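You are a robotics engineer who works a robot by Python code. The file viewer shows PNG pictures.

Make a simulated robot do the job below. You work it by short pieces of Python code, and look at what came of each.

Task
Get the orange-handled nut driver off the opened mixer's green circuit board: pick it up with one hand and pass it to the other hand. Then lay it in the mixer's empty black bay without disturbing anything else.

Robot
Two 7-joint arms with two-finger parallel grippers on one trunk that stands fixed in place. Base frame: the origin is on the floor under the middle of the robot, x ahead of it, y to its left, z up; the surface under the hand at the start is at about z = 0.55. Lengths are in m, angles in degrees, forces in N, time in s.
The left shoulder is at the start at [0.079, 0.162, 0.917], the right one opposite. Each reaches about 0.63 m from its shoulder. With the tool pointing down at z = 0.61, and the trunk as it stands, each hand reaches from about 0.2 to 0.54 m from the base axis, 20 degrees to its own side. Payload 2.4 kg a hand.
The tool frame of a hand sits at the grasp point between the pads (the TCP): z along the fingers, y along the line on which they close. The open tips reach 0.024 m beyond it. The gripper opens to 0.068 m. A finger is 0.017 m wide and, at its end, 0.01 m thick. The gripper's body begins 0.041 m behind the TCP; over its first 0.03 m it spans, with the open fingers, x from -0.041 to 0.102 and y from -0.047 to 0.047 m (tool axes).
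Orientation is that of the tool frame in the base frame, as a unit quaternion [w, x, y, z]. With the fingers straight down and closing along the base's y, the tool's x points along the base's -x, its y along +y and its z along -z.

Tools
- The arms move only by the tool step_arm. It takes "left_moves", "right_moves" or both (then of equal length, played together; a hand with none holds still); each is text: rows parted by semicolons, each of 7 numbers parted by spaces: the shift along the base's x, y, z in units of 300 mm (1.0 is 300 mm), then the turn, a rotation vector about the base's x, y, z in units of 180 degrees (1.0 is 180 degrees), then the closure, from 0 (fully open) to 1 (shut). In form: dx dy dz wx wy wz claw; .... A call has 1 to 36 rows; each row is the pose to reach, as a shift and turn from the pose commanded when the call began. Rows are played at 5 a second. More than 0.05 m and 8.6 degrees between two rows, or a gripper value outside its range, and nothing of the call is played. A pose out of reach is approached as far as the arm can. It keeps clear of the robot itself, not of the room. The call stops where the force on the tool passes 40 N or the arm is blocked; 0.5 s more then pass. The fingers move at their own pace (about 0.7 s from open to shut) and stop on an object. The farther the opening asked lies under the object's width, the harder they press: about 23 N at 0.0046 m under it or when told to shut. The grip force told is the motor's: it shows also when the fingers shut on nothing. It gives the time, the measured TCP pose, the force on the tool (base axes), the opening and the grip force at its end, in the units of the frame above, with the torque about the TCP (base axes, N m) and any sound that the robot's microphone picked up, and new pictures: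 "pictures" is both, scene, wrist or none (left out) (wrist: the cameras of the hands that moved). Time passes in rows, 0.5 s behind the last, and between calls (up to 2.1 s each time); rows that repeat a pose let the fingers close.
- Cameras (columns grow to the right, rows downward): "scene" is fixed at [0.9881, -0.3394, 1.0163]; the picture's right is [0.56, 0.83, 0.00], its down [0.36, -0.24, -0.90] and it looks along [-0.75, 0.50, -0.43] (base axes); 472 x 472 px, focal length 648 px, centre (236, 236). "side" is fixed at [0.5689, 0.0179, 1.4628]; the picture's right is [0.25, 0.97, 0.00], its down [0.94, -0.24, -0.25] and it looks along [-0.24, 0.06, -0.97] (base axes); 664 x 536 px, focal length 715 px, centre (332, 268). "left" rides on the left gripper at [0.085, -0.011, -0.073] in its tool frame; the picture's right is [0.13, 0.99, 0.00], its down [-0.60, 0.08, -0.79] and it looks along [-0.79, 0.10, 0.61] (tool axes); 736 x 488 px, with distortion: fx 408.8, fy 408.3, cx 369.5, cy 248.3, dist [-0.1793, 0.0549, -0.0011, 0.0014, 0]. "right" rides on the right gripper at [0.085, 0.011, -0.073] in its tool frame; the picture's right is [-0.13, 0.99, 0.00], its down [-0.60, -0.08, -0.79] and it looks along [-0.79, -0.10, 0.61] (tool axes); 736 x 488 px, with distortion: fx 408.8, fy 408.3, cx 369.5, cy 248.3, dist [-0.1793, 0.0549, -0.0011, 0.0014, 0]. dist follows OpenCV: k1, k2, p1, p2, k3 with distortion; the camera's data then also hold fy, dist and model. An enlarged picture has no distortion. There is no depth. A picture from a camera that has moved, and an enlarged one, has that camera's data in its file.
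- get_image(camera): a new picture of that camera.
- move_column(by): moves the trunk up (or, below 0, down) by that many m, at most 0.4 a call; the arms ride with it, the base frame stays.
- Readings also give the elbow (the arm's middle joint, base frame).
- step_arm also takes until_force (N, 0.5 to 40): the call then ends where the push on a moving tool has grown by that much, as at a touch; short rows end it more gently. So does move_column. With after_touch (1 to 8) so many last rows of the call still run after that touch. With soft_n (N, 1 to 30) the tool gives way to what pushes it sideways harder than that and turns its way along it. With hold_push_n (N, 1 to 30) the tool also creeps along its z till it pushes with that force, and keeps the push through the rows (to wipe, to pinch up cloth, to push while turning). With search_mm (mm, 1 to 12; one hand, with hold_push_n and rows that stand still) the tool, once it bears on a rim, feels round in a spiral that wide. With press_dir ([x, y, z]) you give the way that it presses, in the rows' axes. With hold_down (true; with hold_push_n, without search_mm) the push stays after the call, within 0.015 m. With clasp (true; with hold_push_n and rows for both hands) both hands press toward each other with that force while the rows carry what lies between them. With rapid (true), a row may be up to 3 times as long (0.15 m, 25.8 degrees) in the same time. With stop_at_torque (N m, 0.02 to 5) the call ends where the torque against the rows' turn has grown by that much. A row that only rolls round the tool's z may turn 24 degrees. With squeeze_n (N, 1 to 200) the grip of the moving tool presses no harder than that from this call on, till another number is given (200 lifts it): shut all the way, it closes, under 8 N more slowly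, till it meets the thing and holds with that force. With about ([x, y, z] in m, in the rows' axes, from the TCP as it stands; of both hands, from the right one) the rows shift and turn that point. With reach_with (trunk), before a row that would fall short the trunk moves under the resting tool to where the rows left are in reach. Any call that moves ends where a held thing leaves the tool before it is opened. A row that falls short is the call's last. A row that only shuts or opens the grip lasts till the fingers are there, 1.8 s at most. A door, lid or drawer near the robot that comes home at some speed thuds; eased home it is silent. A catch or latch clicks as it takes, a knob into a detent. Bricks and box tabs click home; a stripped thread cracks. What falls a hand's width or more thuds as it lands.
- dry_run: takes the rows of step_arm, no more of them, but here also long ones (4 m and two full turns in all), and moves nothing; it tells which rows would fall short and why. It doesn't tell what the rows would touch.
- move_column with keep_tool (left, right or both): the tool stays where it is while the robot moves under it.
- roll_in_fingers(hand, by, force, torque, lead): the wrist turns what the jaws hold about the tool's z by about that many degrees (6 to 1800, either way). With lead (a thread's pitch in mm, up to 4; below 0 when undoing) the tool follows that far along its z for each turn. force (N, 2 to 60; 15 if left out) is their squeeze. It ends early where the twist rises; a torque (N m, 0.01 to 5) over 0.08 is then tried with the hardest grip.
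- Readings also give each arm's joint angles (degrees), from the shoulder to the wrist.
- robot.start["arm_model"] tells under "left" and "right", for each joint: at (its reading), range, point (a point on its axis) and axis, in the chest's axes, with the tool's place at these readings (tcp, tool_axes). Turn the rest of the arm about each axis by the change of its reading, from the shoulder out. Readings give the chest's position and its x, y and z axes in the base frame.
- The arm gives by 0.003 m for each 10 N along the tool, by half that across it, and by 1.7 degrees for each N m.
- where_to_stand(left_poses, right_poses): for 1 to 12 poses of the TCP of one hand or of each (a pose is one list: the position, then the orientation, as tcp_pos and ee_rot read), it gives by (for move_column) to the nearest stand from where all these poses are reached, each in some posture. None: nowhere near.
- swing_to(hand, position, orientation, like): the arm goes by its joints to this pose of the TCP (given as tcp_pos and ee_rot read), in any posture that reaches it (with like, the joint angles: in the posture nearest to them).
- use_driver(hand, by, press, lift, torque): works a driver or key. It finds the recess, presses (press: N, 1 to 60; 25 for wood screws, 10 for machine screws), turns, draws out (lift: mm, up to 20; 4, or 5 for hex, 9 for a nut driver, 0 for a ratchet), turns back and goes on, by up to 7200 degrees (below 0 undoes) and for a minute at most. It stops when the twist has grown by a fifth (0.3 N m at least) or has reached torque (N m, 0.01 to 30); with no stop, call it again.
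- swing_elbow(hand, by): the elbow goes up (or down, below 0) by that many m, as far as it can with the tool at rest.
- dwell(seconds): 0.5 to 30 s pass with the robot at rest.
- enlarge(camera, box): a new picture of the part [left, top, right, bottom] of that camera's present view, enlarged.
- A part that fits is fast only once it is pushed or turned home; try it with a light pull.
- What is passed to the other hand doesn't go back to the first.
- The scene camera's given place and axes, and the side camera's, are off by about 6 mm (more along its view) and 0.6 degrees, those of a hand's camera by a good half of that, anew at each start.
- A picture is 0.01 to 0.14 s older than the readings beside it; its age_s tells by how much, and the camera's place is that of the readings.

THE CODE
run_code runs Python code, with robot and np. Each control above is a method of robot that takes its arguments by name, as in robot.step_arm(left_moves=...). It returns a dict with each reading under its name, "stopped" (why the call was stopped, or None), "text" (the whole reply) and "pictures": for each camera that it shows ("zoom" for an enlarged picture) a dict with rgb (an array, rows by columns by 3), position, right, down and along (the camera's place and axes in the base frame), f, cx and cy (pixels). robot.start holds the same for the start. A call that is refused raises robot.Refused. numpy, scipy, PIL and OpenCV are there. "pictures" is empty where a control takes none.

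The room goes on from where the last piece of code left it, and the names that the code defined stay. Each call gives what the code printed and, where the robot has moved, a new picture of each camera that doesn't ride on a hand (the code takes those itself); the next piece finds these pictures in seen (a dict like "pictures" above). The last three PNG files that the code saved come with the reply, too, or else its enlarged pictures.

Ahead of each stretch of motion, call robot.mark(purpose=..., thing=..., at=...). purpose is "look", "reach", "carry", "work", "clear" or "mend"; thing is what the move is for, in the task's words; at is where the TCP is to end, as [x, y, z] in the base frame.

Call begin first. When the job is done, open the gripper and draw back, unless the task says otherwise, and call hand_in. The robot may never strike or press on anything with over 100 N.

Request:
begin()

```text
The code runs in /workdir/runs/start0.
clock: 0.0
left_tcp_pos: [0.2569, 0.2783, 0.8483]
left_ee_rot: [0.0, 0.0, 1.0, -0.001]
left_wrist_force: [0.1, -0.2, -0.8]
left_ft_torque: [-0.01, 0.05, 0.0]
left_finger_gap: 0.0679
left_finger_force: 0.1
left_joint angles: [42.2, 115.6, -12.7, 134.0, 118.1, -86.4, 34.1]
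left_elbow: [0.0555, 0.3789, 1.0119]
right_tcp_pos: [0.3775, -0.0039, 0.7936]
right_ee_rot: [0.0, 0.0, 1.0, -0.001]
right_wrist_force: [0.1, -0.6, -0.8]
right_ft_torque: [0.02, -0.03, -0.02]
right_finger_gap: 0.0682
right_finger_force: 0.0
right_joint angles: [117.0, 19.7, -95.3, 100.2, -78.3, 87.0, -100.3]
right_elbow: [0.3057, -0.2208, 0.9698]
trunk travel left (down, up): [-0.135, 0.715]
chest position: [0.0651, 0.0018, 0.9223]
chest axes: [[0.9692, -0.0004, -0.2465], [0.0, 1.0, -0.0017], [0.2465, 0.0016, 0.9692]]
at 0 s; pictures: scene, side
```

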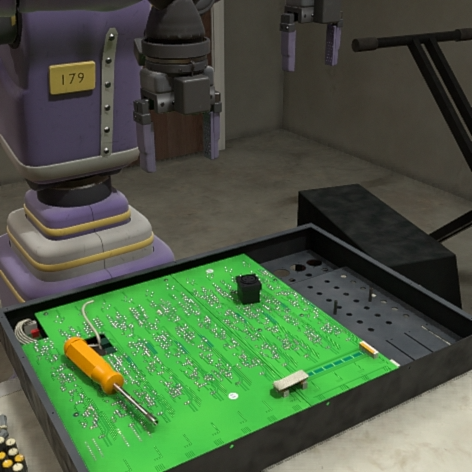

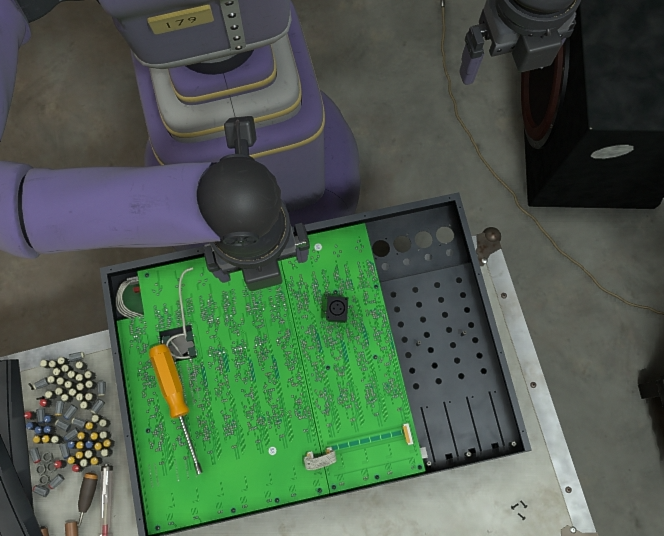

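```python
from PIL import Image
import json
s=robot.start
for k,v in s.items():
    if k not in('pictures','text'): print(k,v)
for c,p in s['pictures'].items():
    print(c,{k:(v if k!='rgb' else v.shape) for k,v in p.items()})
z1=robot.enlarge(camera='side',box=[120,320,260,490])['pictures']['zoom']
z2=robot.enlarge(camera='scene',box=[45,310,175,440])['pictures']['zoom']
z3=robot.enlarge(camera='side',box=[330,180,570,490])['pictures']['zoom']
for z in(z1,z2,z3): print({k:(v if k!='rgb' else v.shape) for k,v in z.items()})
```

```text
stopped None
clock 0.0
left_tcp_pos [0.2569, 0.2783, 0.8483]
left_ee_rot [0.0, 0.0, 1.0, -0.001]
left_wrist_force [0.1, -0.2, -0.8]
left_ft_torque [-0.01, 0.05, 0.0]
left_finger_gap 0.0679
left_finger_force 0.1
left_joint angles [42.2, 115.6, -12.7, 134.0, 118.1, -86.4, 34.1]
left_elbow [0.0555, 0.3789, 1.0119]
right_tcp_pos [0.3775, -0.0039, 0.7936]
right_ee_rot [0.0, 0.0, 1.0, -0.001]
right_wrist_force [0.1, -0.6, -0.8]
right_ft_torque [0.02, -0.03, -0.02]
right_finger_gap 0.0682
right_finger_force 0.0
right_joint angles [117.0, 19.7, -95.3, 100.2, -78.3, 87.0, -100.3]
right_elbow [0.3057, -0.2208, 0.9698]
trunk travel left (down, up) [-0.135, 0.715]
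chest position [0.0651, 0.0018, 0.9223]
chest axes [[0.9692, -0.0004, -0.2465], [0.0, 1.0, -0.0017], [0.2465, 0.0016, 0.9692]]
arm_model {'left': {'at': [42.2, 115.63, -12.71, 134.04, 118.1, -86.44, 34.05], 'range': [[-66.0, 170.0], [-23.0, 147.0], [-147.0, 147.0], [2.0, 144.0], [-164.0, 164.0], [-115.0, 115.0], [-172.0, 172.0]], 'point': [[0.0152, 0.0996, -0.0003], [0.0152, 0.1607, -0.0002], [-0.0058, 0.2254, 0.0228], [-0.0324, 0.3787, 0.0898], [0.0353, 0.358, 0.1155], [0.1579, 0.2741, 0.1374], [0.1717, 0.2743, 0.0842]], 'axis': [[0.0004, -1.0, -0.0016], [0.7374, -0.0008, 0.6755], [0.2925, -0.901, -0.3204], [0.4318, 0.4234, -0.7964], [-0.8167, 0.5583, -0.146], [-0.5411, -0.8288, -0.1426], [-0.251, -0.0027, 0.968]], 'slides': [False, False, False, False, False, False, False], 'tcp': [0.1996, 0.2746, -0.0232], 'tool_axes': [[-0.968, -0.0005, -0.251], [-0.0011, 1.0, 0.0025], [0.251, 0.0027, -0.968]]}, 'right': {'at': [117.03, 19.65, -95.27, 100.15, -78.28, 86.98, -100.34], 'range': [[-66.0, 170.0], [-23.0, 147.0], [-147.0, 147.0], [2.0, 144.0], [-164.0, 164.0], [-115.0, 115.0], [-172.0, 172.0]], 'point': [[0.0153, -0.1026, -0.0007], [0.0153, -0.1638, -0.0008], [0.0754, -0.1879, 0.0302], [0.2244, -0.2197, 0.1044], [0.2607, -0.1546, 0.1157], [0.2887, -0.0071, 0.1151], [0.3025, -0.007, 0.0619]], 'axis': [[0.0004, -1.0, -0.0016], [0.459, 0.0016, -0.8884], [0.8368, -0.3366, 0.4318], [-0.4297, 0.0849, 0.899], [0.1865, 0.9825, -0.0037], [-0.9524, 0.1798, -0.2463], [0.2508, 0.0023, -0.968]], 'slides': [False, False, False, False, False, False, False], 'tcp': [0.3303, -0.0067, -0.0456], 'tool_axes': [[-0.968, 0.0003, -0.2508], [-0.0003, 1.0, 0.0023], [0.2508, 0.0023, -0.968]]}}
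scene {'position': array([ 0.9881, -0.3394,  1.0163]), 'right': array([0.5559, 0.8312, 0.    ]), 'down': array([ 0.3577, -0.2392, -0.9027]), 'along': array([-0.7504,  0.5018, -0.4303]), 'f': 648.4, 'cx': 236.0, 'cy': 236.0, 'age_s': 0.072, 'rgb': (472, 472, 3)}
right {'position': array([0.2938, 0.0069, 0.8657]), 'right': array([ 1.291e-01,  9.916e-01, -2.000e-04]), 'down': array([ 0.6046, -0.0786,  0.7927]), 'along': array([ 0.786 , -0.1024, -0.6097]), 'f': 408.8, 'cx': 369.5, 'cy': 248.3, 'fy': 408.3, 'dist': array([-0.1793,  0.0549, -0.0011,  0.0014,  0.    ]), 'model': 'radial', 'age_s': 0.02, 'rgb': (488, 736, 3)}
left {'position': array([0.1715, 0.265 , 0.9212]), 'right': array([-0.1292,  0.9917, -0.0018]), 'down': array([0.6048, 0.0803, 0.7923]), 'along': array([ 0.7858,  0.1013, -0.6101]), 'f': 408.8, 'cx': 369.5, 'cy': 248.3, 'fy': 408.3, 'dist': array([-0.1793,  0.0549, -0.0011,  0.0014,  0.    ]), 'model': 'radial', 'age_s': 0.021, 'rgb': (488, 736, 3)}
side {'position': array([0.5689, 0.0179, 1.4628]), 'right': array([0.2524, 0.9676, 0.    ]), 'down': array([ 0.9373, -0.2445, -0.2483]), 'along': array([-0.2403,  0.0627, -0.9687]), 'f': 715.0, 'cx': 332.0, 'cy': 268.0, 'age_s': 0.062, 'rgb': (536, 664, 3)}
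{'position': array([0.5689, 0.0179, 1.4628]), 'right': array([0.2524, 0.9676, 0.    ]), 'down': array([ 0.9373, -0.2445, -0.2483]), 'along': array([-0.2403,  0.0627, -0.9687]), 'f': 2254.3, 'cx': 779.7, 'cy': -164.0, 'age_s': 0.062, 'rgb': (536, 664, 3)}
{'position': array([ 0.9881, -0.3394,  1.0163]), 'right': array([0.5559, 0.8312, 0.    ]), 'down': array([ 0.3577, -0.2392, -0.9027]), 'along': array([-0.7504,  0.5018, -0.4303]), 'f': 2354.2, 'cx': 693.5, 'cy': -268.7, 'age_s': 0.072, 'rgb': (472, 472, 3)}
{'position': array([0.5689, 0.0179, 1.4628]), 'right': array([0.2524, 0.9676, 0.    ]), 'down': array([ 0.9373, -0.2445, -0.2483]), 'along': array([-0.2403,  0.0627, -0.9687]), 'f': 1236.2, 'cx': 128.0, 'cy': 152.2, 'age_s': 0.062, 'rgb': (536, 664, 3)}
at 0 s; pictures: 002_zoom.png, 003_zoom.png, 004_zoom.png
```

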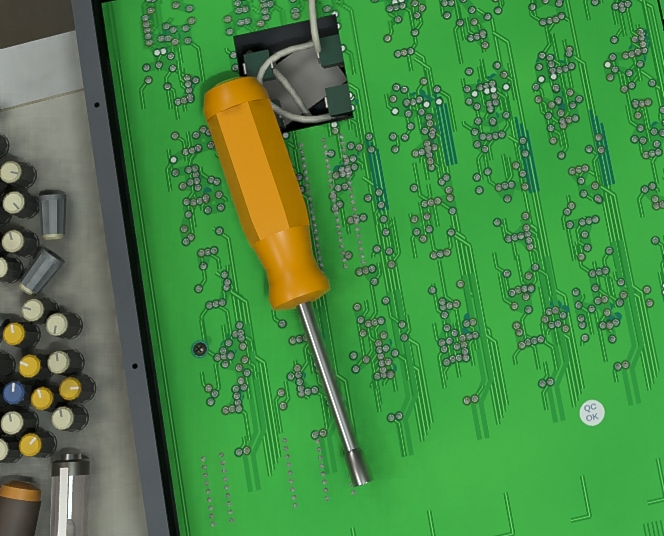

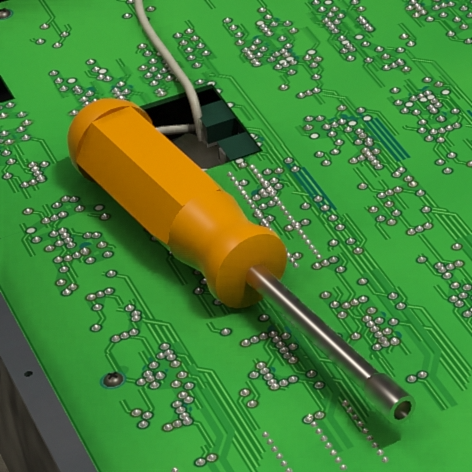

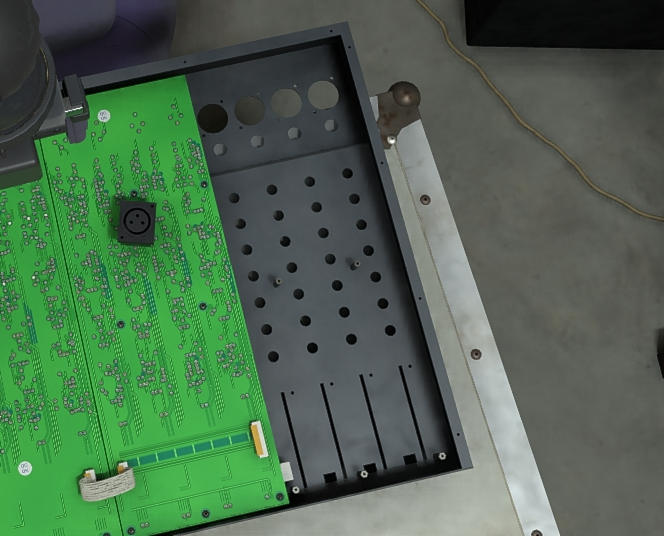

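```python
z4=robot.enlarge(camera='scene',box=[250,205,472,427])['pictures']['zoom']
Image.fromarray(z4['rgb']).resize((944,944),Image.LANCZOS).save('a.png')
Image.fromarray(s['pictures']['right']['rgb']).save('r.png')
Image.fromarray(s['pictures']['left']['rgb']).save('l.png')
```

```text
at 0 s; pictures: a.png, r.png, l.png
```

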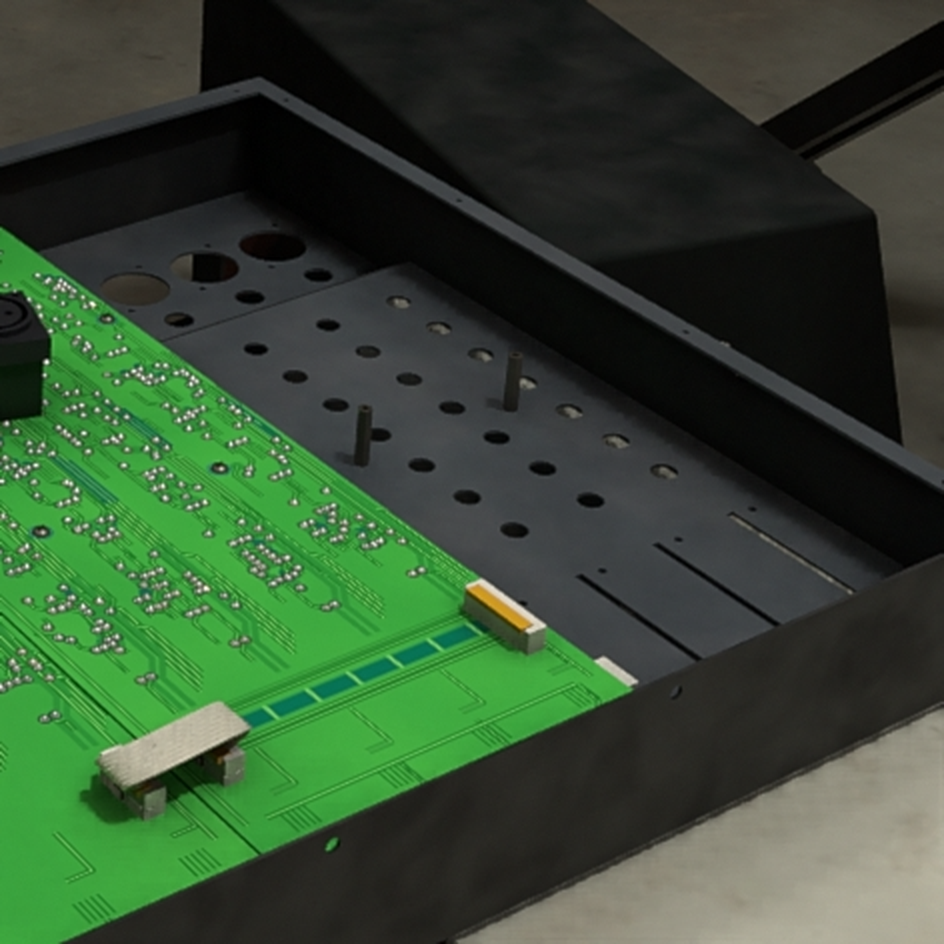

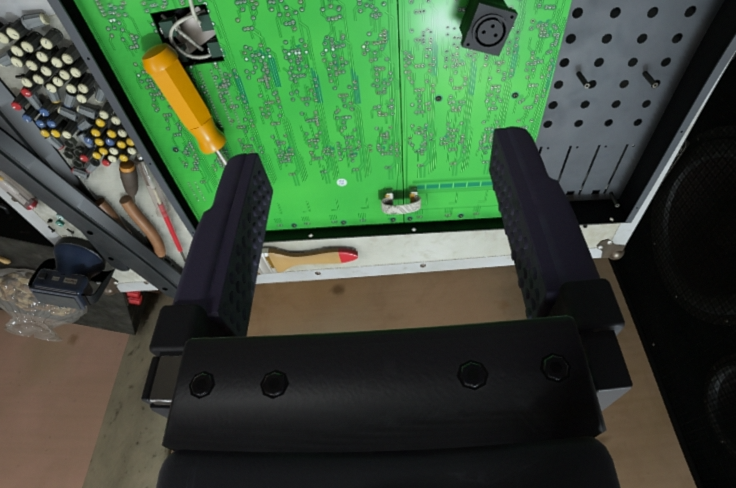

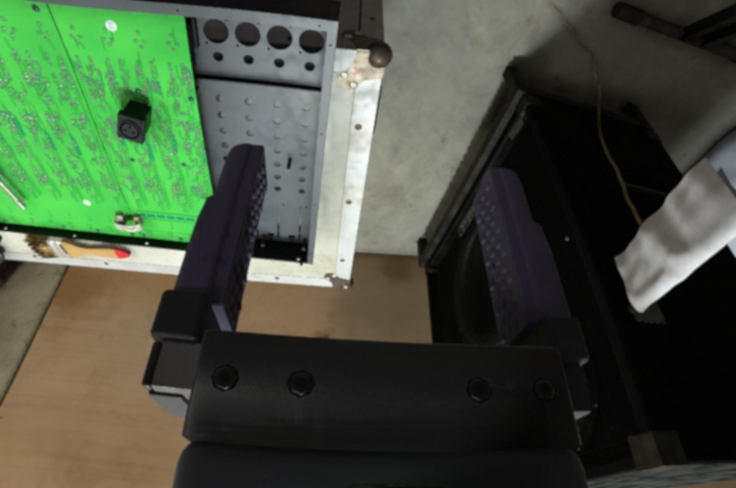

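```python
import cv2
from scipy.spatial.transform import Rotation as Rot
np.set_printoptions(precision=4,suppress=True,linewidth=150)
def ray(p,u,v):
    if p.get('dist') is not None and np.any(p['dist']):
        K=np.array([[p['f'],0,p['cx']],[0,p.get('fy',p['f']),p['cy']],[0,0,1]])
        x,y=cv2.undistortPointsIter(np.array([[[u,v]]],float),K,np.array(p['dist'],float),None,None,(3,100,1e-9))[0,0]
    else: x=(u-p['cx'])/p['f'];y=(v-p['cy'])/p['f']
    d=p['right']*x+p['down']*y+p['along'];return np.array(p['position']),d/np.linalg.norm(d)
def proj(p,X):
    d=np.array(X)-p['position'];x=d@p['right']/(d@p['along']);y=d@p['down']/(d@p['along'])
    if p.get('dist') is not None and np.any(p['dist']):
        k1,k2,p1,p2,k3=p['dist'];r=x*x+y*y;q=1+k1*r+k2*r*r
        x,y=x*q+2*p1*x*y+p2*(r+2*x*x),y*q+p1*(r+2*y*y)+2*p2*x*y
    return np.array([p['cx']+p['f']*x,p['cy']+p.get('fy',p['f'])*y])
def tri(*obs):
    A=np.zeros((3,3));b=np.zeros(3);rs=[ray(*o) for o in obs]
    for o,d in rs:
        M=np.eye(3)-np.outer(d,d);A+=M;b+=M@o
    X=np.linalg.solve(A,b)
    return X,[round(float(np.linalg.norm(np.cross(X-o,d))),4) for o,d in rs]
def onz(p,u,v,z):
    o,d=ray(p,u,v);return o+d*(z-o[2])/d[2]
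P0=s['pictures'];R0=P0['right'];L0=P0['left']
print('tip',tri((z1,362,484),(z2,402,408)))
print('tip L',tri((z1,362,484),(z2,402,408),(L0,23,207)))
print('entry',tri((z1,302,303),(z2,255,275)),tri((z1,302,303),(z2,255,275),(R0,217,150)))
print('screw',tri((z1,199,348),(z2,113,380)))
print('QC',tri((z1,592,412),(P0['scene'],233,396)),tri((z1,592,412),(P0['scene'],233,396),(R0,341.5,182.5),(L0,87,203)))
print('QC2',tri((z3,103,116),(P0['scene'],210,271)),tri((z3,103,116),(P0['scene'],210,271),(L0,111,25)))
print('post1 top',tri((z3,278,283),(z4,365/2,409/2)),'base',tri((z3,276,278),(z4,361/2,461/2)))
print('post2 top',tri((z3,357,265),(z4,515/2,356/2)),'base',tri((z3,353,260),(z4,511/2,407/2)))
for n,a,b in [('h11',(347,173),(398,302)),('h17',(390,330),(664,471)),('h27',(351,339),(590,500)),('h37',(312,348),(514,530)),('h31',(272,189),(256,349)),('big',(323,94),(272,246)),('small',(331,125),(317,275)),('corner',(346,22),(259,78)),('slot',(402,366),(731,515)),('rimhole',(420,298),(686,332))]:
    print(n,tri((z3,*a),(z4,b[0]/2,b[1]/2)))
```

```text
tip (array([ 0.5538, -0.1383,  0.5975]), [0.0009, 0.0009])
tip L (array([ 0.5561, -0.1372,  0.5995]), [0.0018, 0.0029, 0.0039])
entry (array([ 0.4837, -0.1471,  0.5976]), [0.0015, 0.0015]) (array([ 0.4851, -0.147 ,  0.5997]), [0.0017, 0.0021, 0.0012])
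screw (array([ 0.4888, -0.1912,  0.5852]), [0.002, 0.002])
QC (array([ 0.5504, -0.0503,  0.5862]), [0.0, 0.0]) (array([ 0.5518, -0.0504,  0.5874]), [0.0014, 0.0007, 0.0028, 0.0042])
QC2 (array([0.322 , 0.0634, 0.5928]), [0.0, 0.0]) (array([0.322 , 0.0647, 0.5916]), [0.0012, 0.0013, 0.0023])
post1 top (array([0.4731, 0.1544, 0.5905]), [0.0017, 0.0017]) base (array([0.4675, 0.1583, 0.5681]), [0.0028, 0.0028])
post2 top (array([0.4754, 0.2126, 0.5908]), [0.0021, 0.0021]) base (array([0.4698, 0.217 , 0.5684]), [0.0037, 0.0037])
h11 (array([0.4057, 0.23  , 0.5723]), [0.0021, 0.0021])
h17 (array([0.5248, 0.2266, 0.5706]), [0.003, 0.003])
h27 (array([0.5236, 0.1974, 0.5703]), [0.0026, 0.0026])
h37 (array([0.5225, 0.1684, 0.5699]), [0.0023, 0.0023])
h31 (array([0.4027, 0.1725, 0.5713]), [0.0014, 0.0014])
big (array([0.3401, 0.2321, 0.5638]), [0.0015, 0.0015])
small (array([0.3652, 0.231 , 0.5639]), [0.0017, 0.0017])
corner (array([0.3032, 0.2538, 0.6092]), [0.0016, 0.0016])
slot (array([0.5511, 0.2272, 0.5692]), [0.0025, 0.0025])
rimhole (array([0.5108, 0.2454, 0.6056]), [0.003, 0.003])
at 0 s; pictures: none, as the robot has not moved
```

```python
def zoom(c,box): return robot.enlarge(camera=c,box=box)['pictures']['zoom']
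zr=zoom('right',[70,0,320,170])
zs=zoom('side',[120,330,230,425])
zc=zoom('scene',[40,290,150,400])
Image.fromarray(zr['rgb']).save('a.png');Image.fromarray(zs['rgb']).save('b.png');Image.fromarray(zc['rgb']).resize((944,944),Image.LANCZOS).save('c.png')
print({k:(v if k!='rgb' else v.shape) for k,v in zr.items()})
```

```text
{'position': array([0.2938, 0.0069, 0.8657]), 'right': array([ 0.1291,  0.9916, -0.0002]), 'down': array([ 0.6046, -0.0786,  0.7927]), 'along': array([ 0.786 , -0.1024, -0.6097]), 'f': 952.6, 'cx': 832.0, 'cy': 670.5, 'age_s': 0.02, 'rgb': (486, 736, 3)}
at 0 s; pictures: a.png, b.png, c.png
```

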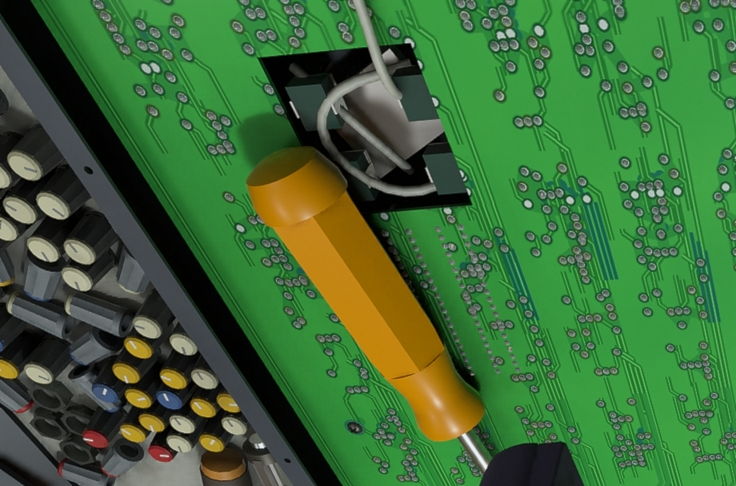

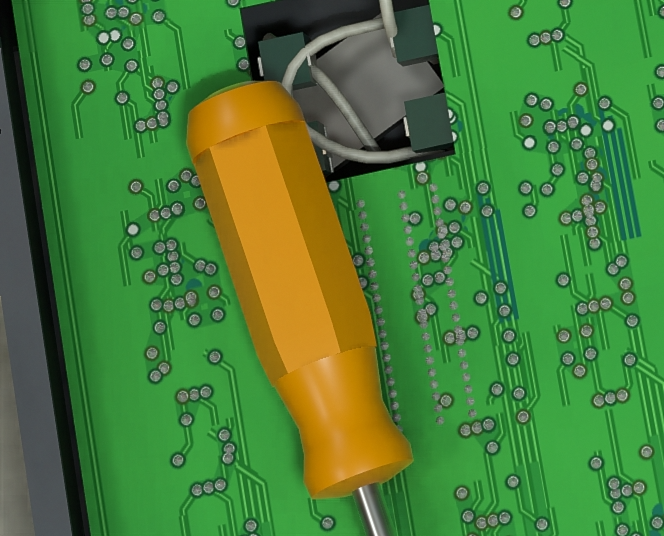

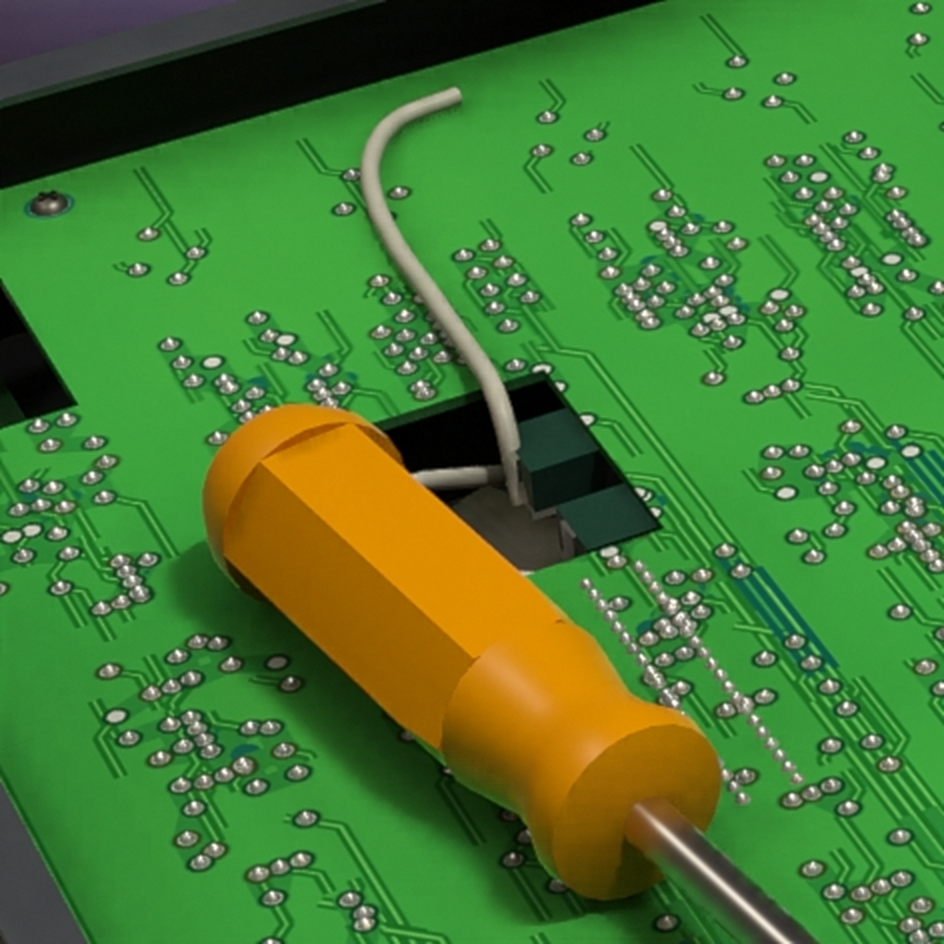

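```python
tiles={'side':[zoom('side',b) for b in ([110,250,280,400],[120,390,290,535],[270,215,440,360],[270,350,450,510])],
'scene':[zoom('scene',b) for b in ([20,280,210,470],[150,245,300,395],[230,280,400,450],[120,330,260,470])],
'right':[zoom('right',b) for b in ([70,0,330,170],[250,0,560,230],[420,0,720,200])],
'left':[zoom('left',b) for b in ([0,0,220,150],[0,100,220,250])]}
res=0.0003;x0,y0=0.29,-0.22;NX,NY=1150,1250
def ortho(p,z):
    X,Y=np.meshgrid(x0+res*np.arange(NX),y0+res*np.arange(NY),indexing='ij')
    d=np.stack([X,Y,np.full_like(X,z)],-1)-p['position']
    w=d@p['along'];u=p['cx']+p['f']*(d@p['right'])/w;v=p['cy']+p['f']*(d@p['down'])/w
    im=cv2.remap(p['rgb'],(u-.5).astype('f4'),(v-.5).astype('f4'),cv2.INTER_LINEAR)
    m=(u>2)&(v>2)&(u<p['rgb'].shape[1]-2)&(v<p['rgb'].shape[0]-2)
    return im,m
O={}
for c,ts in tiles.items():
    o=np.zeros((NX,NY,3),'u1')
    for t in ts:
        im,m=ortho(t,0.588);o[m]=im[m]
    O[c]=o
Image.fromarray(np.vstack([np.hstack([O['side'],O['scene']]),np.hstack([O['right'],O['left']])])).resize((1500,1380)).save('a.png')
```

```text
at 0 s; pictures: a.png
```

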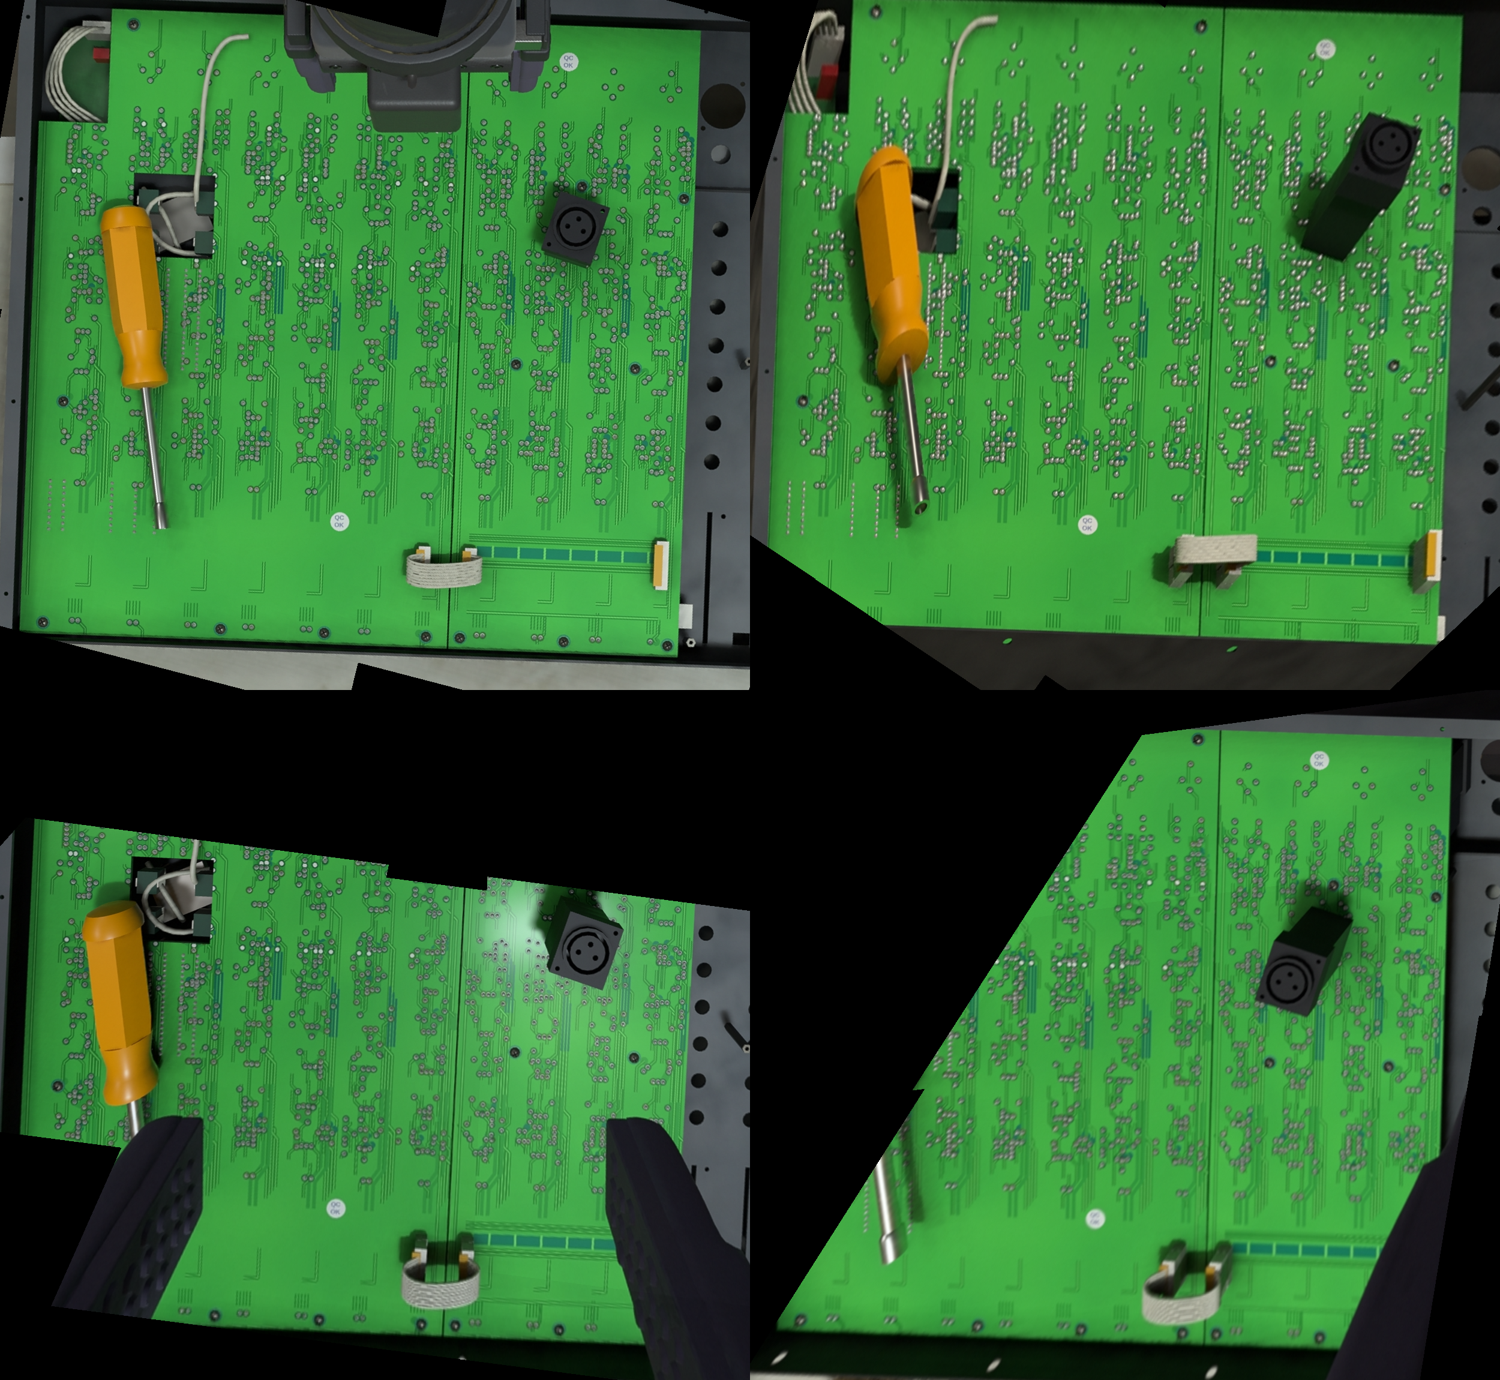

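```python
from scipy.optimize import least_squares
def feat(o):
    g=o[...,1].astype('f4')-0.5*(o[...,0].astype('f4')+o[...,2]);
    return cv2.GaussianBlur(g,(0,0),1.5)-cv2.GaussianBlur(g,(0,0),12)
def green(o):
    o=o.astype(int);m=((o[...,1]>o[...,0]+30)&(o[...,1]>o[...,2]+30)).astype('u1')
    return cv2.morphologyEx(m,cv2.MORPH_CLOSE,np.ones((25,25),'u1'))
F={c:feat(o) for c,o in O.items()};G={c:green(o) for c,o in O.items()}
h=40;S=55;M=[]
for i in range(h+S,NX-h-S,50):
  for j in range(h+S,NY-h-S,50):
    if G['side'][i-h:i+h,j-h:j+h].min()==0: continue
    T=F['side'][i-h:i+h,j-h:j+h]
    if T.std()<3: continue
    for c in('scene','right','left'):
        r=cv2.matchTemplate(F[c][i-h-S:i+h+S,j-h-S:j+h+S],T,cv2.TM_CCOEFF_NORMED)
        _,mx,_,(b,a)=cv2.minMaxLoc(r);a-=S;b-=S
        if mx>0.7 and G[c][i+a-h:i+a+h,j+b-h:j+b+h].min()==1:
            M.append((c,np.array([x0+res*i,y0+res*j,.588]),np.array([x0+res*(i+a),y0+res*(j+b),.588])))
print({c:sum(m[0]==c for m in M) for c in('scene','right','left')})
cams=['side','scene','right','left']
def hit(c,X,p):
    k=cams.index(c);o=P0[c]['position'];d=Rot.from_rotvec(p[6*k+3:6*k+6]).apply(X-o);o=o+p[6*k:6*k+3]
    n=np.array([-p[25],-p[26],1]);q=np.array([.45,0,p[24]])
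    return o+d*(((q-o)@n)/(d@n))[:,None]
MM={c:(np.array([m[1] for m in M if m[0]==c]),np.array([m[2] for m in M if m[0]==c])) for c in cams[1:]}
def resid(p,st):
    r=[((hit('side',a,p)-hit(c,b,p))[:,:2]/0.0006).ravel() for c,(a,b) in MM.items()]
    for k,c in enumerate(cams):
        sc=1 if k<2 else .55
        r.append(p[6*k:6*k+3]/(.004*sc));r.append(p[6*k+3:6*k+6]/np.radians(.4*sc))
    r.append(p[25:27]/st)
    return np.concatenate(r)
for st in(1,1e-5):
    p=np.zeros(27);p[24]=.588
    sol=least_squares(resid,p,args=(st,),x_scale=.001);p=sol.x
    print(sol.cost,p[24:],np.sqrt(np.diag(np.linalg.inv(sol.jac.T@sol.jac)))[24:])
    for k,c in enumerate(cams):print(c,p[6*k:6*k+3]*1000,np.degrees(p[6*k+3:6*k+6]))
    print(np.std(sol.fun[:-26])*.6)
PB=p
```

```text
{'scene': 233, 'right': 152, 'left': 178}
1718.370084557193 [ 0.6072  0.0031 -0.0055] [0.002  0.0023 0.0023]
side [  8.2978   1.6827 -20.0041] [-0.1532  0.9834 -0.3773]
scene [-39.6093  25.6514  -8.7904] [-0.4845 -0.0133 -0.2513]
right [ 4.7098 -1.4183  5.2436] [ 0.2868 -0.5194  0.5015]
left [ 4.7619 -6.8503  3.4667] [-0.2223 -0.4544 -0.4787]
1.0121527561788304
1722.3595423307845 [ 0.6066  0.     -0.    ] [0.002 0.    0.   ]
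side [  8.9974   0.1702 -20.7293] [ 0.0753  1.1014 -0.3488]
scene [-39.2584  25.348  -12.3568] [-0.1782  0.1492 -0.233 ]
right [ 4.4126 -0.8865  5.0871] [ 0.5574 -0.365   0.5027]
left [ 4.7414 -6.8327  4.9214] [ 0.0685 -0.2817 -0.4676]
1.0127818972580858
at 0 s; pictures: none, as the robot has not moved
```

```python
MM2={}
for c,(a,b) in MM.items():
    H,inl=cv2.findHomography(a[:,:2]*1000,b[:,:2]*1000,cv2.RANSAC,0.6);inl=inl.ravel()>0
    print(c,inl.sum(),len(inl));MM2[c]=(a[inl],b[inl])
def resid(p,st):
    r=[]
    for c,(a,b) in MM2.items():
        k=cams.index(c);X=hit('side',a,p);o=P0[c]['position']
        d1=X-o-p[6*k:6*k+3];d2=Rot.from_rotvec(p[6*k+3:6*k+6]).apply(b-o)
        d1/=np.linalg.norm(d1,axis=1)[:,None];d2/=np.linalg.norm(d2,axis=1)[:,None]
        r.append(((d1-d2)/0.0015).ravel())
    for k,c in enumerate(cams):
        sc=1 if k<2 else .55
        r.append(p[6*k:6*k+3]/(.004*sc));r.append(p[6*k+3:6*k+6]/np.radians(.4*sc))
    r.append(p[25:27]/st)
    return np.concatenate(r)
for st in(1,1e-5):
    p=np.zeros(27);p[24]=.588
    sol=least_squares(resid,p,args=(st,),x_scale=.001);p=sol.x
    print(sol.cost,p[24:],np.sqrt(np.diag(np.linalg.inv(sol.jac.T@sol.jac)))[24:])
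    for k,c in enumerate(cams):print(c,p[6*k:6*k+3]*1000,np.degrees(p[6*k+3:6*k+6]))
    print(np.std(sol.fun[:-26])*1.5)
PB=p
```

```text
scene 228 233
right 150 152
left 174 178
25.955036970125747 [ 0.5877 -0.0033 -0.0011] [0.0021 0.0024 0.0024]
side [4.6834 1.4463 6.6036] [-0.2344  0.0529 -0.1799]
scene [-6.8842  5.0597 -8.5357] [-0.256   0.0754 -0.1292]
right [ 3.0909 -3.3783  0.1656] [ 0.1881 -0.1242  0.4104]
left [-2.4251  1.4102  0.4189] [-0.119  -0.2099 -0.4739]
0.1692461781150378
26.985478437003902 [ 0.5879 -0.     -0.    ] [0.0021 0.     0.    ]
side [4.0629 1.3731 6.9239] [-0.2084 -0.0526 -0.1764]
scene [-7.076   5.0797 -7.1414] [-0.1984 -0.0954 -0.1169]
right [ 3.3208 -3.3456 -0.07  ] [ 0.2485 -0.2839  0.4086]
left [-2.4094  1.3936  0.1358] [-0.0549 -0.3718 -0.4731]
0.1684816294715522
at 0 s; pictures: none, as the robot has not moved
```

```python
def fix(pic,c):
    k=cams.index(c);q=dict(pic);dp=PB[6*k:6*k+3];w=PB[6*k+3:6*k+6]
    if c in('left','right'):
        A0=np.array([P0[c][a] for a in('right','down','along')]).T;A=np.array([pic[a] for a in('right','down','along')]).T
        dp=A@A0.T@dp;w=A@A0.T@w
    q['position']=pic['position']+dp
    for a in('right','down','along'):q[a]=Rot.from_rotvec(w).apply(pic[a])
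    return q
Z1,Z3,ZS=[fix(z,'side') for z in(z1,z3,zs)];Z2,Z4,ZC=[fix(z,'scene') for z in(z2,z4,zc)];ZR=fix(zr,'right')
print('tip',tri((Z1,362,484),(Z2,402,408)))
print('entry',tri((ZS,364,481),(ZC,643/2,820/2)))
for n,a,b,c in[('top rear R',(209,150),(261,461),(274,228)),('top rear L',(268,126),(352,423),(314,218)),('top front R',(283,372),(474,657),(390,378)),('top front L',(340,352),(560,620),(421,370))]:
    print(n,tri((ZS,*a),(ZC,b[0]/2,b[1]/2)),tri((ZS,*a),(ZC,b[0]/2,b[1]/2),(ZR,*c)))
print('butt',onz(ZR,281,166,.601))
for a,b in[((198,180),(312,140)),((258,350),(373,312)),((305,480),(412,446))]:
    A,B=onz(ZS,*a,.601),onz(ZS,*b,.601);print((A+B)/2,np.linalg.norm(A-B))
print('wire end',tri((fix(P0['side'],'side'),192,269),(ZC,459/2,95/2)))
print('post1 top',tri((Z3,278,283),(Z4,365/2,409/2)),'base',tri((Z3,276,278),(Z4,361/2,461/2)))
print('post2 top',tri((Z3,357,265),(Z4,515/2,356/2)),'base',tri((Z3,353,260),(Z4,511/2,407/2)))
for n,a,b in [('h11',(347,173),(398,302)),('h17',(390,330),(664,471)),('h27',(351,339),(590,500)),('h37',(312,348),(514,530)),('h31',(272,189),(256,349)),('big',(323,94),(272,246)),('small',(331,125),(317,275)),('corner',(346,22),(259,78)),('slot',(402,366),(731,515)),('rimhole',(420,298),(686,332)),('step',(366,143),(408,263))]:
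    print(n,tri((Z3,*a),(Z4,b[0]/2,b[1]/2)))
print('board edge',onz(Z3,186,76,.588),onz(Z3,289,503,.588))
print('far posts',[onz(Z3,*a,.588) for a in[(296,490),(364,474),(442,456)]])
print('rim',onz(Z3,472,467,.606))
```

```text
tip (array([ 0.5586, -0.14  ,  0.6002]), [0.0002, 0.0002])
entry (array([ 0.4873, -0.148 ,  0.5984]), [0.0002, 0.0002])
top rear R (array([ 0.4121, -0.1636,  0.6106]), [0.0, 0.0]) (array([ 0.4119, -0.1635,  0.6102]), [0.0002, 0.0001, 0.0002])
top rear L (array([ 0.41  , -0.1508,  0.61  ]), [0.0003, 0.0003]) (array([ 0.4103, -0.1508,  0.6103]), [0.0004, 0.0003, 0.0002])
top front R (array([ 0.4621, -0.1574,  0.6097]), [0.0005, 0.0005]) (array([ 0.462 , -0.157 ,  0.6092]), [0.001, 0.0002, 0.0008])
top front L (array([ 0.4608, -0.1455,  0.6092]), [0.0, 0.0]) (array([ 0.4607, -0.1454,  0.609 ]), [0.0002, 0.0001, 0.0002])
butt [ 0.4001 -0.1575  0.601 ]
[ 0.415  -0.1565  0.601 ] 0.025565415101771908
[ 0.4541 -0.1512  0.601 ] 0.02539123273008542
[ 0.4835 -0.148   0.601 ] 0.023367220251001974
wire end (array([ 0.3117, -0.0982,  0.59  ]), [0.0003, 0.0003])
post1 top (array([0.4762, 0.1531, 0.587 ]), [0.0, 0.0]) base (array([0.4706, 0.1569, 0.5648]), [0.0011, 0.0011])
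post2 top (array([0.4782, 0.2118, 0.5865]), [0.0001, 0.0001]) base (array([0.4726, 0.216 , 0.5644]), [0.0015, 0.0015])
h11 (array([0.408 , 0.2299, 0.567 ]), [0.0003, 0.0003])
h17 (array([0.5279, 0.2251, 0.5672]), [0.0003, 0.0003])
h27 (array([0.5269, 0.1958, 0.5673]), [0.0002, 0.0002])
h37 (array([0.5258, 0.1665, 0.5674]), [0.0002, 0.0002])
h31 (array([0.4052, 0.172 , 0.5668]), [0.0002, 0.0002])
big (array([0.3417, 0.2327, 0.5578]), [0.0002, 0.0002])
small (array([0.3671, 0.2313, 0.5582]), [0.0002, 0.0002])
corner (array([0.3039, 0.2555, 0.6018]), [0.0003, 0.0003])
slot (array([0.5543, 0.2254, 0.5662]), [0.0004, 0.0004])
rimhole (array([0.5136, 0.2446, 0.6012]), [0.0002, 0.0002])
step (array([0.3896, 0.2509, 0.567 ]), [0.0005, 0.0005])
board edge [0.3096 0.1307 0.588 ] [0.6237 0.1171 0.588 ]
far posts [array([0.6167, 0.1243, 0.588 ]), array([0.6185, 0.1726, 0.588 ]), array([0.6208, 0.2284, 0.588 ])]
rim [0.6318 0.2415 0.606 ]
at 0 s; pictures: none, as the robot has not moved
```

```python
def Rq(q): return Rot.from_quat([q[1],q[2],q[3],q[0]])
def qR(R): q=R.as_quat();return [q[3],q[0],q[1],q[2]]
DOWN=Rq([0,0,1,0])
def E(ax,a): return Rot.from_euler(ax,a,degrees=True)
cur={h:(np.array(s[h+'_tcp_pos']),Rq(s[h+'_ee_rot'])) for h in('left','right')}
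def rows(h,poses):
    p0,R0_=cur[h];out=[]
    for p,R,c in poses:
        v=np.r_[(np.array(p)-p0)/.3,(R*R0_.inv()).as_rotvec()/np.pi,c];out.append(' '.join('%.5f'%x for x in v))
    return '; '.join(out)
Rg=E('z',6.55)*DOWN;g=np.array([.451,-.1522,.615])
for Hc in([.40,0,.76],[.42,.02,.72],[.38,.02,.74]):
  for aR,aL in((60,-60),(90,-90)):
    Hc=np.array(Hc);RR=E('x',aR)*DOWN;RL=E('x',aL)*DOWN
    pR=Hc-RR.apply([0,0,.016]);pL=Hc+[-.03,0,0]-RL.apply([0,0,.016]);pL0=pL-RL.apply([0,0,.07]);pR1=pR-RR.apply([0,0,.08])
    l0=(*cur['left'],0)
    rr=[(g+[0,0,.05],Rg,.3),(g,Rg,.3),(g+[0,0,.06],Rg,.6),(pR,RR,.6),(pR,RR,.6),(pR1,RR,.3),(pR1,RR,.3),(pR1,RR,.3)]
    ll=[l0,l0,l0,(pL0,RL,.3),(pL,RL,.3),(pL,RL,.6),([.425,.187,.68],DOWN,.6),([.425,.187,.594],DOWN,.6)]
    d=robot.dry_run(left_moves=rows('left',ll),right_moves=rows('right',rr))
    print(Hc,aR,d['text'])
```

```text
[0.4  0.   0.76] 60 left hand would fall short: row 8 (row 8: joint 1, 2 at its end (1 is at the shoulder); short by 0.021 m and 0.0 degrees; another posture of the arm reaches the last pose; with reach_with the robot looks for a place from which the rows are in reach)
[0.4  0.   0.76] 90 every row is in reach
[0.42 0.02 0.72] 60 every row is in reach
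[0.42 0.02 0.72] 90 every row is in reach
[0.38 0.02 0.74] 60 left hand would fall short: row 8 (row 8: joint 1, 2 at its end (1 is at the shoulder); short by 0.021 m and 0.0 degrees; another posture of the arm reaches the last pose; with reach_with the robot looks for a place from which the rows are in reach)
[0.38 0.02 0.74] 90 every row is in reach
at 0 s; pictures: scene, side
```

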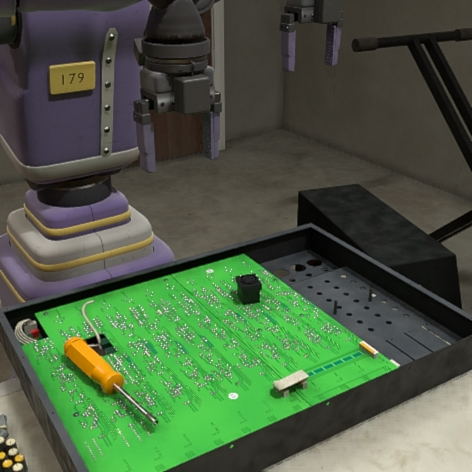

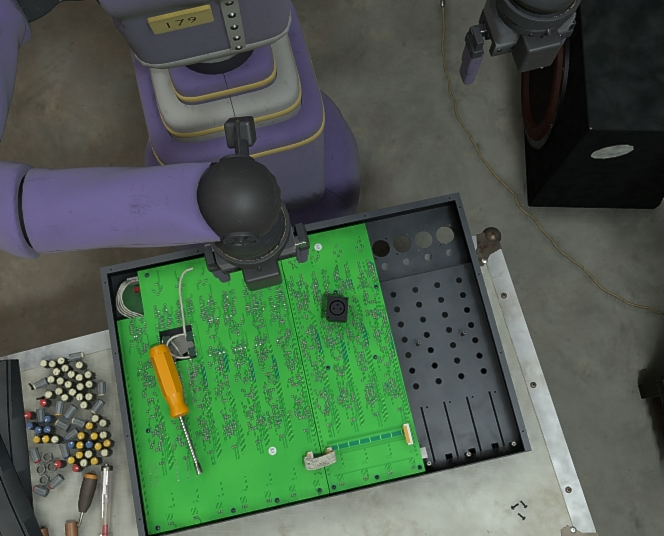

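```python
from scipy.spatial.transform import Slerp
from scipy.special import comb
claw={'left':0.,'right':0.}
def ease(t): return t*t*(3-2*t)
def path(h,ctrl,R1,c1,n,rs=(0,1),cs=(0,1),start=None):
    p0,R0_,c0=start if start else (*cur[h],claw[h])
    P=np.array([p0]+[np.array(c,float) for c in ctrl]);m=len(P)-1;sl=Slerp([0,1],Rot.concatenate([R0_,R1]));out=[]
    for i in range(1,n+1):
        t=i/n;u=ease(t);p=sum(comb(m,k)*u**k*(1-u)**(m-k)*P[k] for k in range(m+1))
        f=lambda a:float(np.clip((t-a[0])/(a[1]-a[0]),0,1))
        out.append((p,sl(ease(f(rs))),c0+(c1-c0)*f(cs)))
    return out
def go(left=None,right=None,**kw):
    a={h+'_moves':rows(h,v) for h,v in(('left',left),('right',right)) if v}
    r=robot.step_arm(**a,**kw)
    for h,v in(('left',left),('right',right)):
        if v:
            claw[h]=v[-1][2]
            cur[h]=(np.array(v[-1][0]),v[-1][1]) if not r['stopped'] else (np.array(r[h+'_tcp_pos']),Rq(r[h+'_ee_rot']))
    print(r['text']);return r
pre=g+[0,0,.045]
robot.mark(purpose='reach',thing='orange-handled nut driver',at=g.tolist())
r1=go(right=path('right',[[.44,-.13,.78],pre+[0,0,.05],pre],Rg,.33,13,rs=(0,.85),cs=(0,.7)),pictures='wrist')
W1=r1['pictures']['right'];w1=zoom('right',[200,0,560,240])
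Image.fromarray(W1['rgb']).save('a.png');Image.fromarray(w1['rgb']).save('b.png')
```

```text
clock: 3.6
left_tcp_pos: [0.2573, 0.2782, 0.8487]
left_ee_rot: [-0.001, 0.0, 1.0, -0.002]
left_wrist_force: [0.2, -0.2, -0.4]
left_ft_torque: [-0.03, 0.0, 0.02]
left_finger_gap: 0.0679
left_finger_force: 0.0
left_joint angles: [42.3, 115.6, -12.8, 133.8, 118.1, -86.6, 33.8]
left_elbow: [0.0558, 0.3835, 1.016]
right_tcp_pos: [0.4498, -0.1527, 0.6615]
right_ee_rot: [-0.001, -0.057, 0.998, -0.001]
right_wrist_force: [-0.4, 0.9, 0.0]
right_ft_torque: [0.01, 0.01, 0.01]
right_finger_gap: 0.045
right_finger_force: 0.0
right_joint angles: [98.4, 38.1, -102.4, 83.9, -92.9, 73.8, -139.9]
right_elbow: [0.2806, -0.2884, 0.8905]
right joints allow a turn about the tool's z of: [310.0, -30.0]
trunk travel left (down, up): [-0.135, 0.715]
chest position: [0.0624, 0.0005, 0.9212]
chest axes: [[0.9691, -0.0002, -0.2466], [0.0, 1.0, -0.0008], [0.2466, 0.0008, 0.9691]]
at 4 s; pictures: scene, side, a.png, b.png
```

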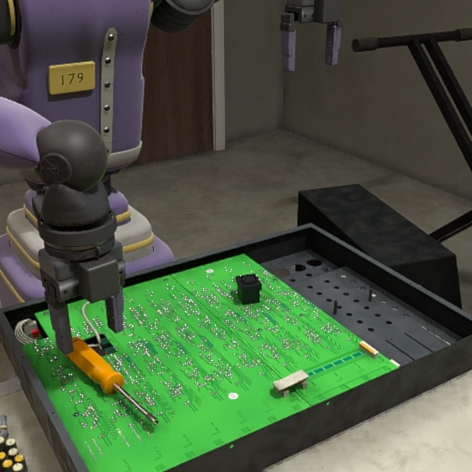

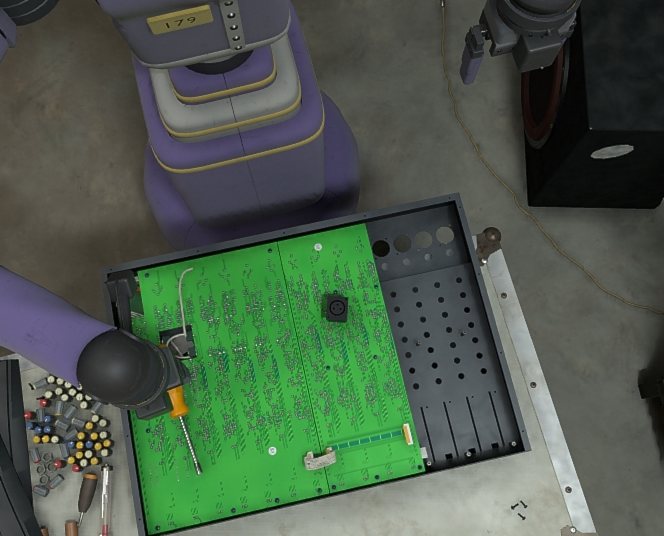

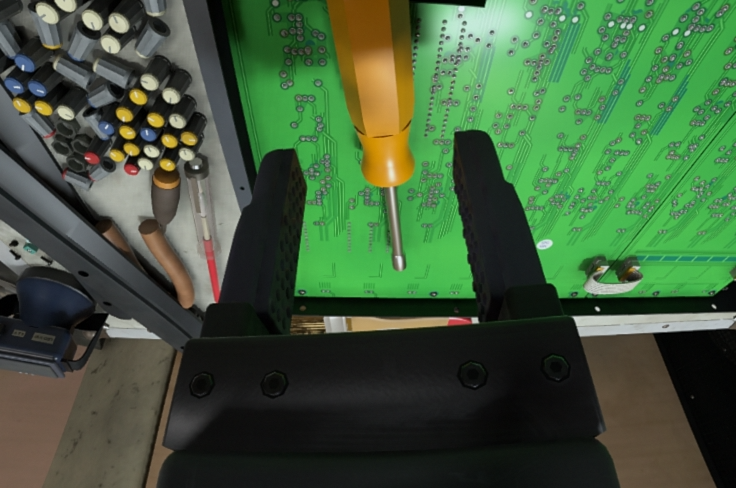

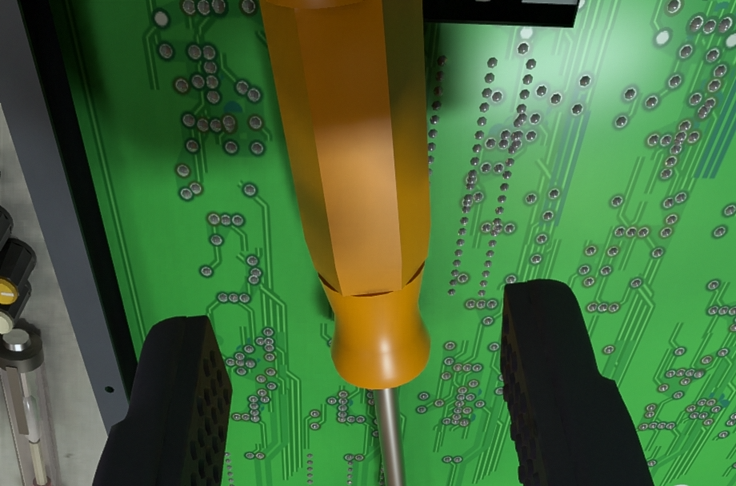

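```python
def pose(r,h): return np.array(r[h+'_tcp_pos']),Rq(r[h+'_ee_rot'])
pp,RR_=pose(r1,'right')
for nm,w,W,zz in(('fix',fix(w1,'right'),fix(W1,'right'),ZR),('raw',w1,W1,zr)):
    print(nm)
    print(' top front R',onz(w,340,294,.6092),'L',onz(w,402,289,.609),'rear R',onz(w,297,6,.6102),' tip',onz(W,400,269,.6))
    print(' tri',tri((w,340,294),(zz,390,378)),tri((w,402,289),(zz,421,370)))
    print(' board pad',tri((w,161,19),(zz,241,229)),tri((w,161,19),(ZS,133,230)),'cut corner',tri((w,574,26),(zz,471,205)),tri((w,574,26),(ZS,455,155)))
    for sy in(-1,1):
        print(' tip px',[proj(w,pp+RR_.apply([sx*.0085,sy*.0225,.024])) for sx in(1,0,-1)])
```

```text
fix
 top front R [ 0.4614 -0.1568  0.6092] L [ 0.4605 -0.1444  0.609 ] rear R [ 0.4101 -0.1623  0.6102]  tip [ 0.5617 -0.1386  0.6   ]
 tri (array([ 0.4628, -0.1569,  0.6078]), [0.0002, 0.0002]) (array([ 0.4599, -0.1445,  0.6101]), [0.0001, 0.0001])
 board pad (array([ 0.4197, -0.187 ,  0.5891]), [0.0006, 0.0006]) (array([ 0.4203, -0.1881,  0.5856]), [0.0003, 0.0003]) cut corner (array([ 0.4208, -0.1158,  0.5904]), [0.0004, 0.0004]) (array([ 0.422 , -0.1159,  0.5875]), [0.001, 0.001])
 tip px [array([217.1411, 314.5219]), array([230.2212, 354.9763]), array([241.9731, 391.3229])]
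 tip px [array([503.2465, 284.621 ]), array([500.9471, 328.1208]), array([498.8888, 367.0595])]
raw
 top front R [ 0.457  -0.1551  0.6092] L [ 0.4561 -0.1427  0.609 ] rear R [ 0.4058 -0.1603  0.6102]  tip [ 0.5563 -0.1378  0.6   ]
 tri (array([ 0.4566, -0.1551,  0.6092]), [0.0003, 0.0003]) (array([ 0.454 , -0.1429,  0.6112]), [0.0004, 0.0004])
 board pad (array([ 0.4138, -0.1849,  0.5907]), [0.0002, 0.0002]) (array([ 0.4189, -0.1892,  0.5769]), [0.0012, 0.0012]) cut corner (array([ 0.4157, -0.1143,  0.591 ]), [0.0002, 0.0002]) (array([ 0.4202, -0.1148,  0.5843]), [0.003, 0.003])
 tip px [array([209.2073, 336.3304]), array([222.6836, 374.746 ]), array([234.8306, 409.3721])]
 tip px [array([487.2135, 307.1839]), array([486.2313, 348.5722]), array([485.3494, 385.7358])]
at 4 s; pictures: none, as the robot has not moved
```

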